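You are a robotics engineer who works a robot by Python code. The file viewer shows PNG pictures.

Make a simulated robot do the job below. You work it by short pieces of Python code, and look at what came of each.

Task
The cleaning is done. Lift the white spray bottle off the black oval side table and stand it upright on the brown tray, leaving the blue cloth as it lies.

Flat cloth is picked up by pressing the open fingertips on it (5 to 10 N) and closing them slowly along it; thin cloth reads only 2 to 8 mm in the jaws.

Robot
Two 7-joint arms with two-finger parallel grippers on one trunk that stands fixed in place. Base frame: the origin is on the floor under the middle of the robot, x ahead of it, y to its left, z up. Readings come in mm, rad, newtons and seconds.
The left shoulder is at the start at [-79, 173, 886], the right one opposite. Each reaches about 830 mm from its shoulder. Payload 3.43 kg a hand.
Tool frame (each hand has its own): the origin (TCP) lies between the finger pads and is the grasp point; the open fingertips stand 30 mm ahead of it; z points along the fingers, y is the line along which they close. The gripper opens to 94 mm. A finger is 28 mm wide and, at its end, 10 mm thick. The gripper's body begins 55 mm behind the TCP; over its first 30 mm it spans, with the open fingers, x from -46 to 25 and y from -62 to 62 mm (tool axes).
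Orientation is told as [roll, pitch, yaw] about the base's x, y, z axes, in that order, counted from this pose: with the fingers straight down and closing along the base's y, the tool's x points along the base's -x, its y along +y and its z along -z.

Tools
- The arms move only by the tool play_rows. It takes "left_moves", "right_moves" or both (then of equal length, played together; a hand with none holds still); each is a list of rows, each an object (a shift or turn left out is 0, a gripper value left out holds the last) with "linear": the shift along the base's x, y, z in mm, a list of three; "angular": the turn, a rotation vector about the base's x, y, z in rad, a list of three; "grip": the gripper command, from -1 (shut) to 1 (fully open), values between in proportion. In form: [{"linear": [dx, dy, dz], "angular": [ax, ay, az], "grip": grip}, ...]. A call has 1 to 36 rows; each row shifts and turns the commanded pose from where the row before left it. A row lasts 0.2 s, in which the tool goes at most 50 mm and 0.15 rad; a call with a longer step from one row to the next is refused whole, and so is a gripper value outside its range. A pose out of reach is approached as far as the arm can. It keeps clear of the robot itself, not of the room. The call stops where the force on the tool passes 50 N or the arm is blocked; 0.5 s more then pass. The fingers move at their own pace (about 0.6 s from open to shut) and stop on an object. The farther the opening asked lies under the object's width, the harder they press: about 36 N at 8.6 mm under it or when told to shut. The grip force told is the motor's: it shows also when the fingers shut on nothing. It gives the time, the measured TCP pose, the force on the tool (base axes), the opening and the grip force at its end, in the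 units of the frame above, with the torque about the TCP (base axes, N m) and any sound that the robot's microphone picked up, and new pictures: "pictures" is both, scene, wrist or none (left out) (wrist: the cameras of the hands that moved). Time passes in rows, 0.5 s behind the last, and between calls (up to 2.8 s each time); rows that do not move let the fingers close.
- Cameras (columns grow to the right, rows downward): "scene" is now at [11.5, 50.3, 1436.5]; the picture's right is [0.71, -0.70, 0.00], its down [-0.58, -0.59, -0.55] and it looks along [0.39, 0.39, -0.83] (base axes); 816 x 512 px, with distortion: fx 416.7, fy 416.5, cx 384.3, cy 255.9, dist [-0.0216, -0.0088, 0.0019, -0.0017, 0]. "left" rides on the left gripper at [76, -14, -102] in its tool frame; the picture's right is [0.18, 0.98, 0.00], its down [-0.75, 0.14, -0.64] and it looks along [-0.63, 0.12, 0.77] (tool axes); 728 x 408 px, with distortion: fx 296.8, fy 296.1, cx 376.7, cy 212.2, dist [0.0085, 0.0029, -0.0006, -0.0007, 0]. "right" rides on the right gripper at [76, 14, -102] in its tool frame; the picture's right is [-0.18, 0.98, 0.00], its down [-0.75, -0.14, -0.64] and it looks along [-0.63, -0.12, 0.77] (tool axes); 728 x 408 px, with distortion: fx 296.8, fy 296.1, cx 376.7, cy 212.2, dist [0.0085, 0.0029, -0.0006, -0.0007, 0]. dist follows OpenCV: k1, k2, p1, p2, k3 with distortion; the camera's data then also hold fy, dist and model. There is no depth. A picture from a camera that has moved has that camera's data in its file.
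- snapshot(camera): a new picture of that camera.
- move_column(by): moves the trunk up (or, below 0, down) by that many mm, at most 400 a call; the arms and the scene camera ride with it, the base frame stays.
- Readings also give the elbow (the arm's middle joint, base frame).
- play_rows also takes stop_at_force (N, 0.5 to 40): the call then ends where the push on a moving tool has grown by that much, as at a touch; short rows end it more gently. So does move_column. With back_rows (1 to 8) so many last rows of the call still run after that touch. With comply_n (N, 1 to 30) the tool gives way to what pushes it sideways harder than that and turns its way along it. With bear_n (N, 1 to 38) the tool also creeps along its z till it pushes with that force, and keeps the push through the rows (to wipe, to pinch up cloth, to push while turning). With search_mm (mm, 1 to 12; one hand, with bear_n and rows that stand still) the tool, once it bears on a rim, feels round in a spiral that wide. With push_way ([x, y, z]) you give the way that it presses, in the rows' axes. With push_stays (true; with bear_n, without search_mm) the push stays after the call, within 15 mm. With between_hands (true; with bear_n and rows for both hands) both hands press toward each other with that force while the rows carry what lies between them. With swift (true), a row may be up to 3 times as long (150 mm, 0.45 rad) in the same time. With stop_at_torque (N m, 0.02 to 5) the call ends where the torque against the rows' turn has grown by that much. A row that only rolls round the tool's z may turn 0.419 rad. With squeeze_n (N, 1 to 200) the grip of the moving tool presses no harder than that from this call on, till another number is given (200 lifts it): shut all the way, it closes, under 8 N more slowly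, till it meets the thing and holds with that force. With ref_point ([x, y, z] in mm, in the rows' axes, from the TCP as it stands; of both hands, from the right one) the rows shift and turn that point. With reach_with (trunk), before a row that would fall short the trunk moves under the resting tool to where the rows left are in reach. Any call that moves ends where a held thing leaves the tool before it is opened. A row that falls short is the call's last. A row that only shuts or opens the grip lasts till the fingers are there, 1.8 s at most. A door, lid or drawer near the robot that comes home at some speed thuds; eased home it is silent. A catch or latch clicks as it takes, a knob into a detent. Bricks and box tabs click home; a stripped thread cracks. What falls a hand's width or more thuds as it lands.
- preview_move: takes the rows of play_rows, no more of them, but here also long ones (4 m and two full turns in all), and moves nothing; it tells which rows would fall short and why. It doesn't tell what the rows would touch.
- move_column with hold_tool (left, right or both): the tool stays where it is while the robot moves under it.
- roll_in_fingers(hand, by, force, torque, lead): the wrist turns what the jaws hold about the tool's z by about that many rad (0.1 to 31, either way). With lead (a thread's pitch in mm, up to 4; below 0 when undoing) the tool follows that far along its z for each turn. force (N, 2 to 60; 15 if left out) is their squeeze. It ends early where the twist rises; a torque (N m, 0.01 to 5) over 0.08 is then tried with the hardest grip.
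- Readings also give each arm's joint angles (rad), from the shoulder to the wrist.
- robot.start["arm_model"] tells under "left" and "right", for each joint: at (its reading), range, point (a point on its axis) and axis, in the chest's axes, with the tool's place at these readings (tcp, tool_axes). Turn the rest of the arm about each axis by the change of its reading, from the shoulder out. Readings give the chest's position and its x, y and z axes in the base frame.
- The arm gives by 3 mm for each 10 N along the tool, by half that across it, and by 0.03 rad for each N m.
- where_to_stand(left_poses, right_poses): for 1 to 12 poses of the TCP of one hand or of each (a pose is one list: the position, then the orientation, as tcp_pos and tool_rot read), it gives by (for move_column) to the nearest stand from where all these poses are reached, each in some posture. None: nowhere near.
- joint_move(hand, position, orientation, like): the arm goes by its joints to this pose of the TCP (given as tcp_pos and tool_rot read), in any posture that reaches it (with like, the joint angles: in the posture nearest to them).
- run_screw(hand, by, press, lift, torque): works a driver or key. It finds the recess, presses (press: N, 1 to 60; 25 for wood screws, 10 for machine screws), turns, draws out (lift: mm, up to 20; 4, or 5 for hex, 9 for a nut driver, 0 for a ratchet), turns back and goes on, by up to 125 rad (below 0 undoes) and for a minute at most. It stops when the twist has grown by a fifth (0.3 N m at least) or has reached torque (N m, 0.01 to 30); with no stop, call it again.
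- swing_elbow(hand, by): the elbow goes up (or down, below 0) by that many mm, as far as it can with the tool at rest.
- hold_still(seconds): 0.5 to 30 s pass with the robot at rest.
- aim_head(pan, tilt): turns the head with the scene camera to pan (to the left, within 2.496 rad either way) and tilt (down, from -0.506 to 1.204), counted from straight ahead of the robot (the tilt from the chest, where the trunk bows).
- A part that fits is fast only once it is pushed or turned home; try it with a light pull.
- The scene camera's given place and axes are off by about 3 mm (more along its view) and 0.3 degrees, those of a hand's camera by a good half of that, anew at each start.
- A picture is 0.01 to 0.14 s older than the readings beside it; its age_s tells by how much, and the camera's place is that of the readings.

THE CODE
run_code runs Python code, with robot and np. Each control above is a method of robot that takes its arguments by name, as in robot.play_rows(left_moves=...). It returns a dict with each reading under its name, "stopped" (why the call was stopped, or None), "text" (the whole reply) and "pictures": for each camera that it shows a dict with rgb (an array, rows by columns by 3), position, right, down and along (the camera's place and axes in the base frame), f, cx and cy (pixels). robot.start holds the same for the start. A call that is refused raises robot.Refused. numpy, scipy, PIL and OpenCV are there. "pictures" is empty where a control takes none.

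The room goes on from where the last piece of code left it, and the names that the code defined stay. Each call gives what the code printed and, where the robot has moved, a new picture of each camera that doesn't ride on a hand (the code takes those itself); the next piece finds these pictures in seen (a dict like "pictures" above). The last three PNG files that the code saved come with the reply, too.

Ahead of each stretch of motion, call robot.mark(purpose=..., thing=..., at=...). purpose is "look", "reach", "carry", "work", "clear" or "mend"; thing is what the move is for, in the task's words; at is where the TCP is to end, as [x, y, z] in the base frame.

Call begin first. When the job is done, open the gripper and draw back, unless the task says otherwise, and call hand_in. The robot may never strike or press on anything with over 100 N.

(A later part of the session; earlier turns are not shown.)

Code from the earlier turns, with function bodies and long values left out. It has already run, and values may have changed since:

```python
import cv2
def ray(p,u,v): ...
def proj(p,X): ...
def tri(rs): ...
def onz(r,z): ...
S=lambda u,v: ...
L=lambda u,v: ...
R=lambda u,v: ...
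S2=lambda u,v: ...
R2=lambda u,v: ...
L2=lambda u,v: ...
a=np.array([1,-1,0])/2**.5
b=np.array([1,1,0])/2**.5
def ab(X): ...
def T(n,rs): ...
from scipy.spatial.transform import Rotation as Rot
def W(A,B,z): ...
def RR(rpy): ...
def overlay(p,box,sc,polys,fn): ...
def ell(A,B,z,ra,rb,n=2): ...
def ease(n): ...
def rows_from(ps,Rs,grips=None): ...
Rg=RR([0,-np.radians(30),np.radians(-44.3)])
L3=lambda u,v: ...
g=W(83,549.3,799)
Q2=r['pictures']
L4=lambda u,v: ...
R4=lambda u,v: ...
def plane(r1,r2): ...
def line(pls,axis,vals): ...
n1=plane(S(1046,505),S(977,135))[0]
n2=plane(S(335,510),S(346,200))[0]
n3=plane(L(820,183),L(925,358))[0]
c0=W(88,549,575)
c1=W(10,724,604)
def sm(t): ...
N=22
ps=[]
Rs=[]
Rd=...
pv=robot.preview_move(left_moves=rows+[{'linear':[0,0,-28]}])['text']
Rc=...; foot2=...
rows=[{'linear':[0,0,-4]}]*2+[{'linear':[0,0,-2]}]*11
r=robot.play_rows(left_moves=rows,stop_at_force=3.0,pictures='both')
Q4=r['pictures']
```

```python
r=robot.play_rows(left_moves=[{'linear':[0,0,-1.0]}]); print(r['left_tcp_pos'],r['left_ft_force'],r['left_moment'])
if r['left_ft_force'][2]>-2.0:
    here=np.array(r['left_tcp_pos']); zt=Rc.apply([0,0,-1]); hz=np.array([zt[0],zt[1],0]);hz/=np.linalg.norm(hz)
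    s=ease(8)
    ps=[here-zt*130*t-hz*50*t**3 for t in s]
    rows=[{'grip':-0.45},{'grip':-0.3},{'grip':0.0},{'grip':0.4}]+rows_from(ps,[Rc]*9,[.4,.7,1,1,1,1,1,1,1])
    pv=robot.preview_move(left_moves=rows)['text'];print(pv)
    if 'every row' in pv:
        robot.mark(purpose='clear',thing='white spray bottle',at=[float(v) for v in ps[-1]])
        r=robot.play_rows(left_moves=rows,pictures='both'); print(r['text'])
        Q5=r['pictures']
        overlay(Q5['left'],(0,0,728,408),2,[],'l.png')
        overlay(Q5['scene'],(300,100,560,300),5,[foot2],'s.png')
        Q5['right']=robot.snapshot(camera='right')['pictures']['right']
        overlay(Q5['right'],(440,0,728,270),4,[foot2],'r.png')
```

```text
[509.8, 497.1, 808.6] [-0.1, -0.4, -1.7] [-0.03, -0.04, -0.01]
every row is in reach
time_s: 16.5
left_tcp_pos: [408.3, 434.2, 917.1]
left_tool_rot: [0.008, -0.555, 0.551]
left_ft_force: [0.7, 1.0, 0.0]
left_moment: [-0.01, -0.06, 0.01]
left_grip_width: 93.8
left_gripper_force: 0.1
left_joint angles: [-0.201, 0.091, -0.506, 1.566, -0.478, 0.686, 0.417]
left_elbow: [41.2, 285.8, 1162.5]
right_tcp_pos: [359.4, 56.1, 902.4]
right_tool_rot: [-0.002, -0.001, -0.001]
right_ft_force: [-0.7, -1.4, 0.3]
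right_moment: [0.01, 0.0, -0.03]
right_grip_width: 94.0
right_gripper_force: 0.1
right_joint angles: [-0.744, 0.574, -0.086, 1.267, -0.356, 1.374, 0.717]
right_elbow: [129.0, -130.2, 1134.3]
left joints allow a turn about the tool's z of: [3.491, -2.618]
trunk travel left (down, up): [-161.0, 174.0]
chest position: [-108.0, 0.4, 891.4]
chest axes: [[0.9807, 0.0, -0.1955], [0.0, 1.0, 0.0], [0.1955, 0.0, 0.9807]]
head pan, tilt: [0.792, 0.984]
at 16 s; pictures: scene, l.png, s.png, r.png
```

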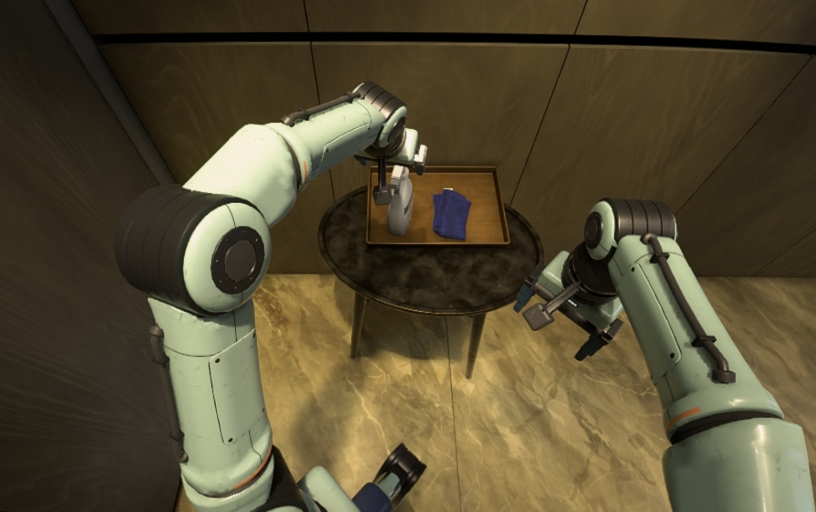

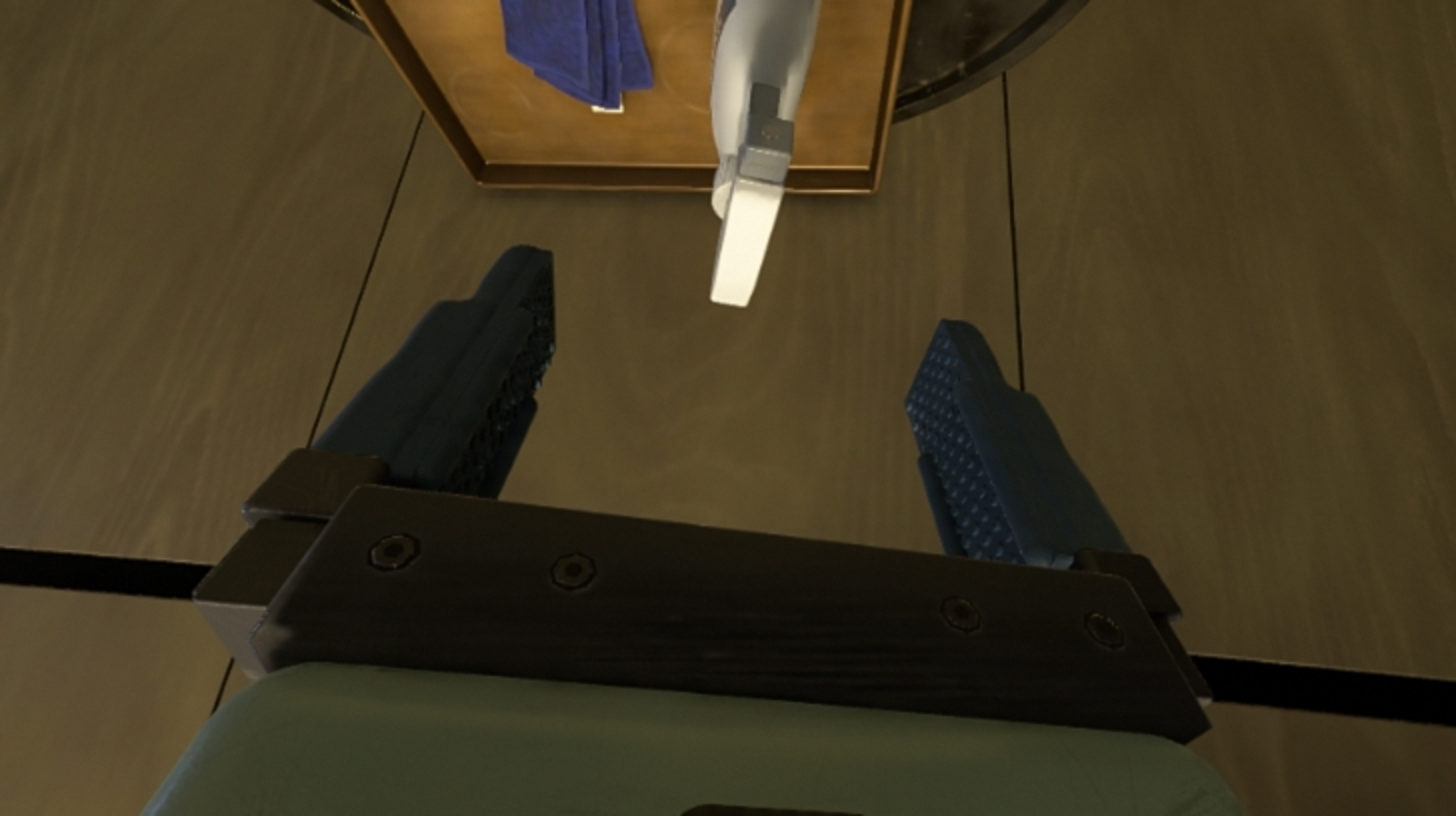

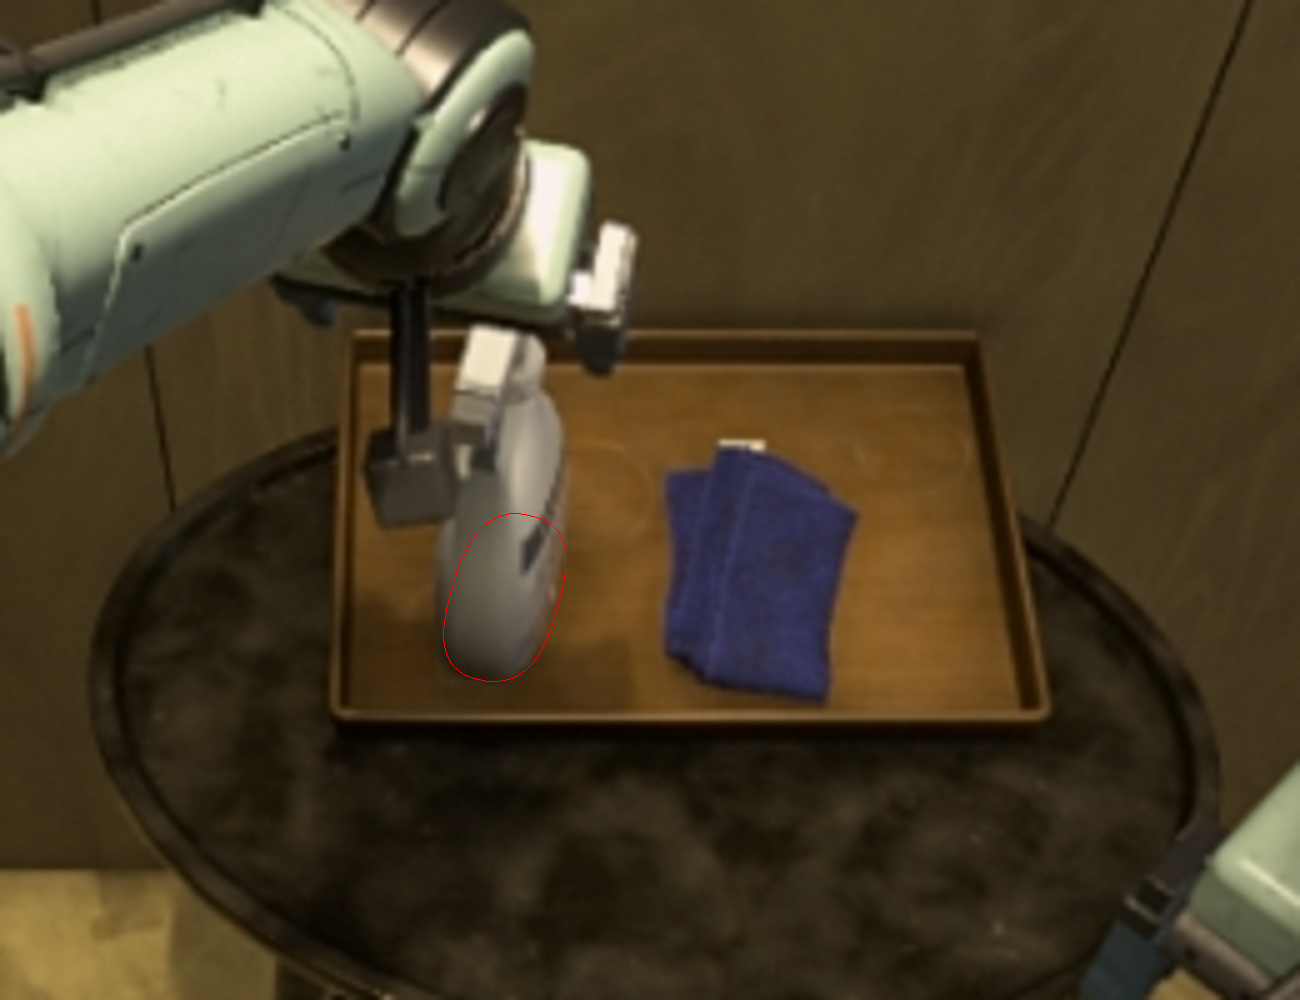

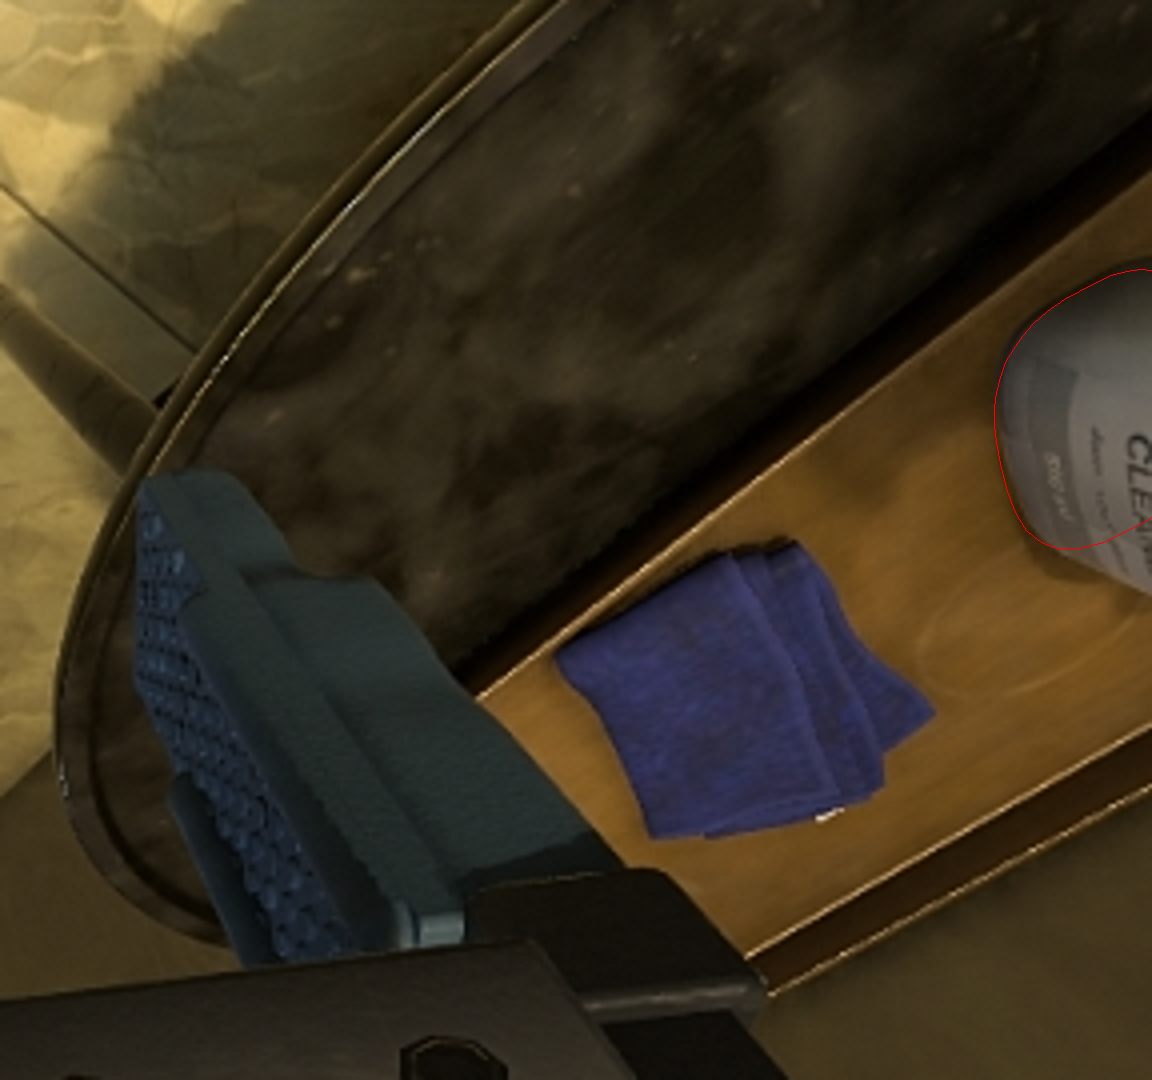

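```python
F={c:robot.snapshot(camera=c)['pictures'][c] for c in ['scene','left','right']}
overlay(F['scene'],(360,150,460,250),10,[],'s.png')
overlay(F['left'],(300,0,460,170),6,[],'l.png')
L5=lambda u,v: ray(Q5['left'],(u+.5)/2-.5,(v+.5)/2-.5)
exp=[c1-[0,0,19]+Rd.apply(W(*q)-c0) for q in [(24,539.5,807),(24,555.4,807),(112,539,803),(112,557.5,803)]]
for e,q in zip(exp,[(736,177),(783,184),(711,299),(747,306)]): print(ab(e),ab(onz(L5(*q),e[2])))
for c,box in [('left',(slice(0,160),slice(340,420))),('scene',(slice(160,250),slice(360,515)))]:
    A=cv2.cvtColor(F[c]['rgb'],cv2.COLOR_RGB2GRAY)[box].astype(np.float32);B=cv2.cvtColor(Q5[c]['rgb'],cv2.COLOR_RGB2GRAY)[box].astype(np.float32)
    print(c,cv2.phaseCorrelate(A,B))
```

```text
[  3.7 652.  814.7] [  2.5 645.  814.7]
[-11.7 655.8 814.9] [-14.1 647.9 814.9]
[ 25.5 737.3 813.6] [ 24.  730.9 813.6]
[  7.6 741.8 813.7] [  6.4 736.  813.7]
left ((0.007765880335711017, -0.01649550183088877), 0.9897552606463432)
scene ((0.005979559754862862, -0.011150748437380287), 0.9937574541568757)
at 16 s; pictures: s.png, l.png
```

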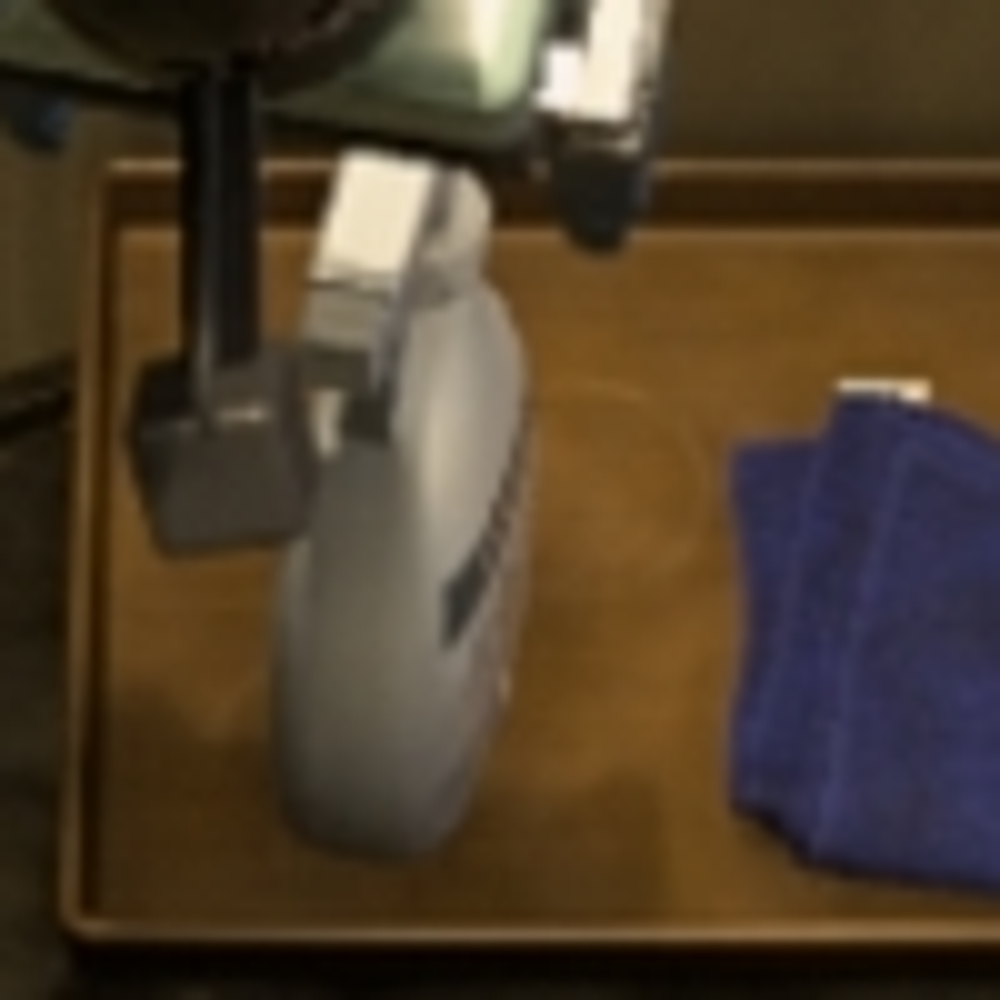

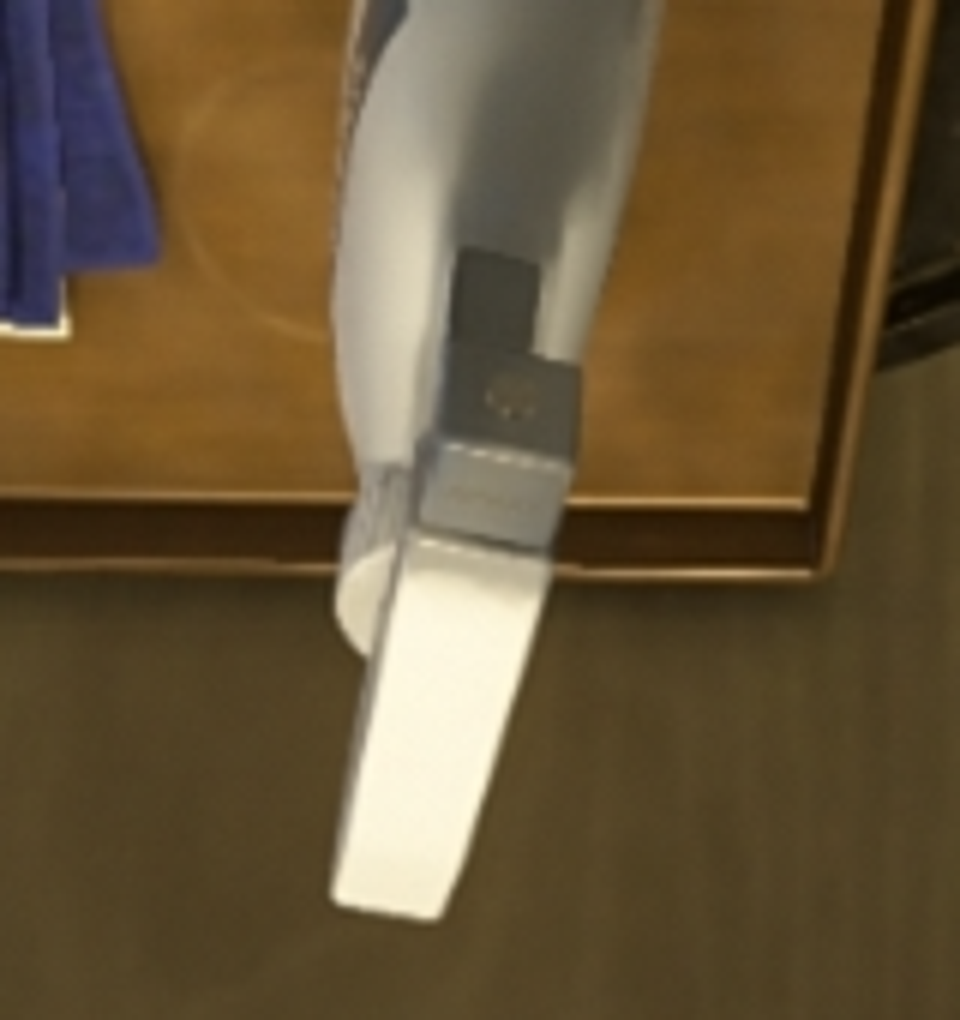

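Request:
hand_in()

```text
Handed in.
```

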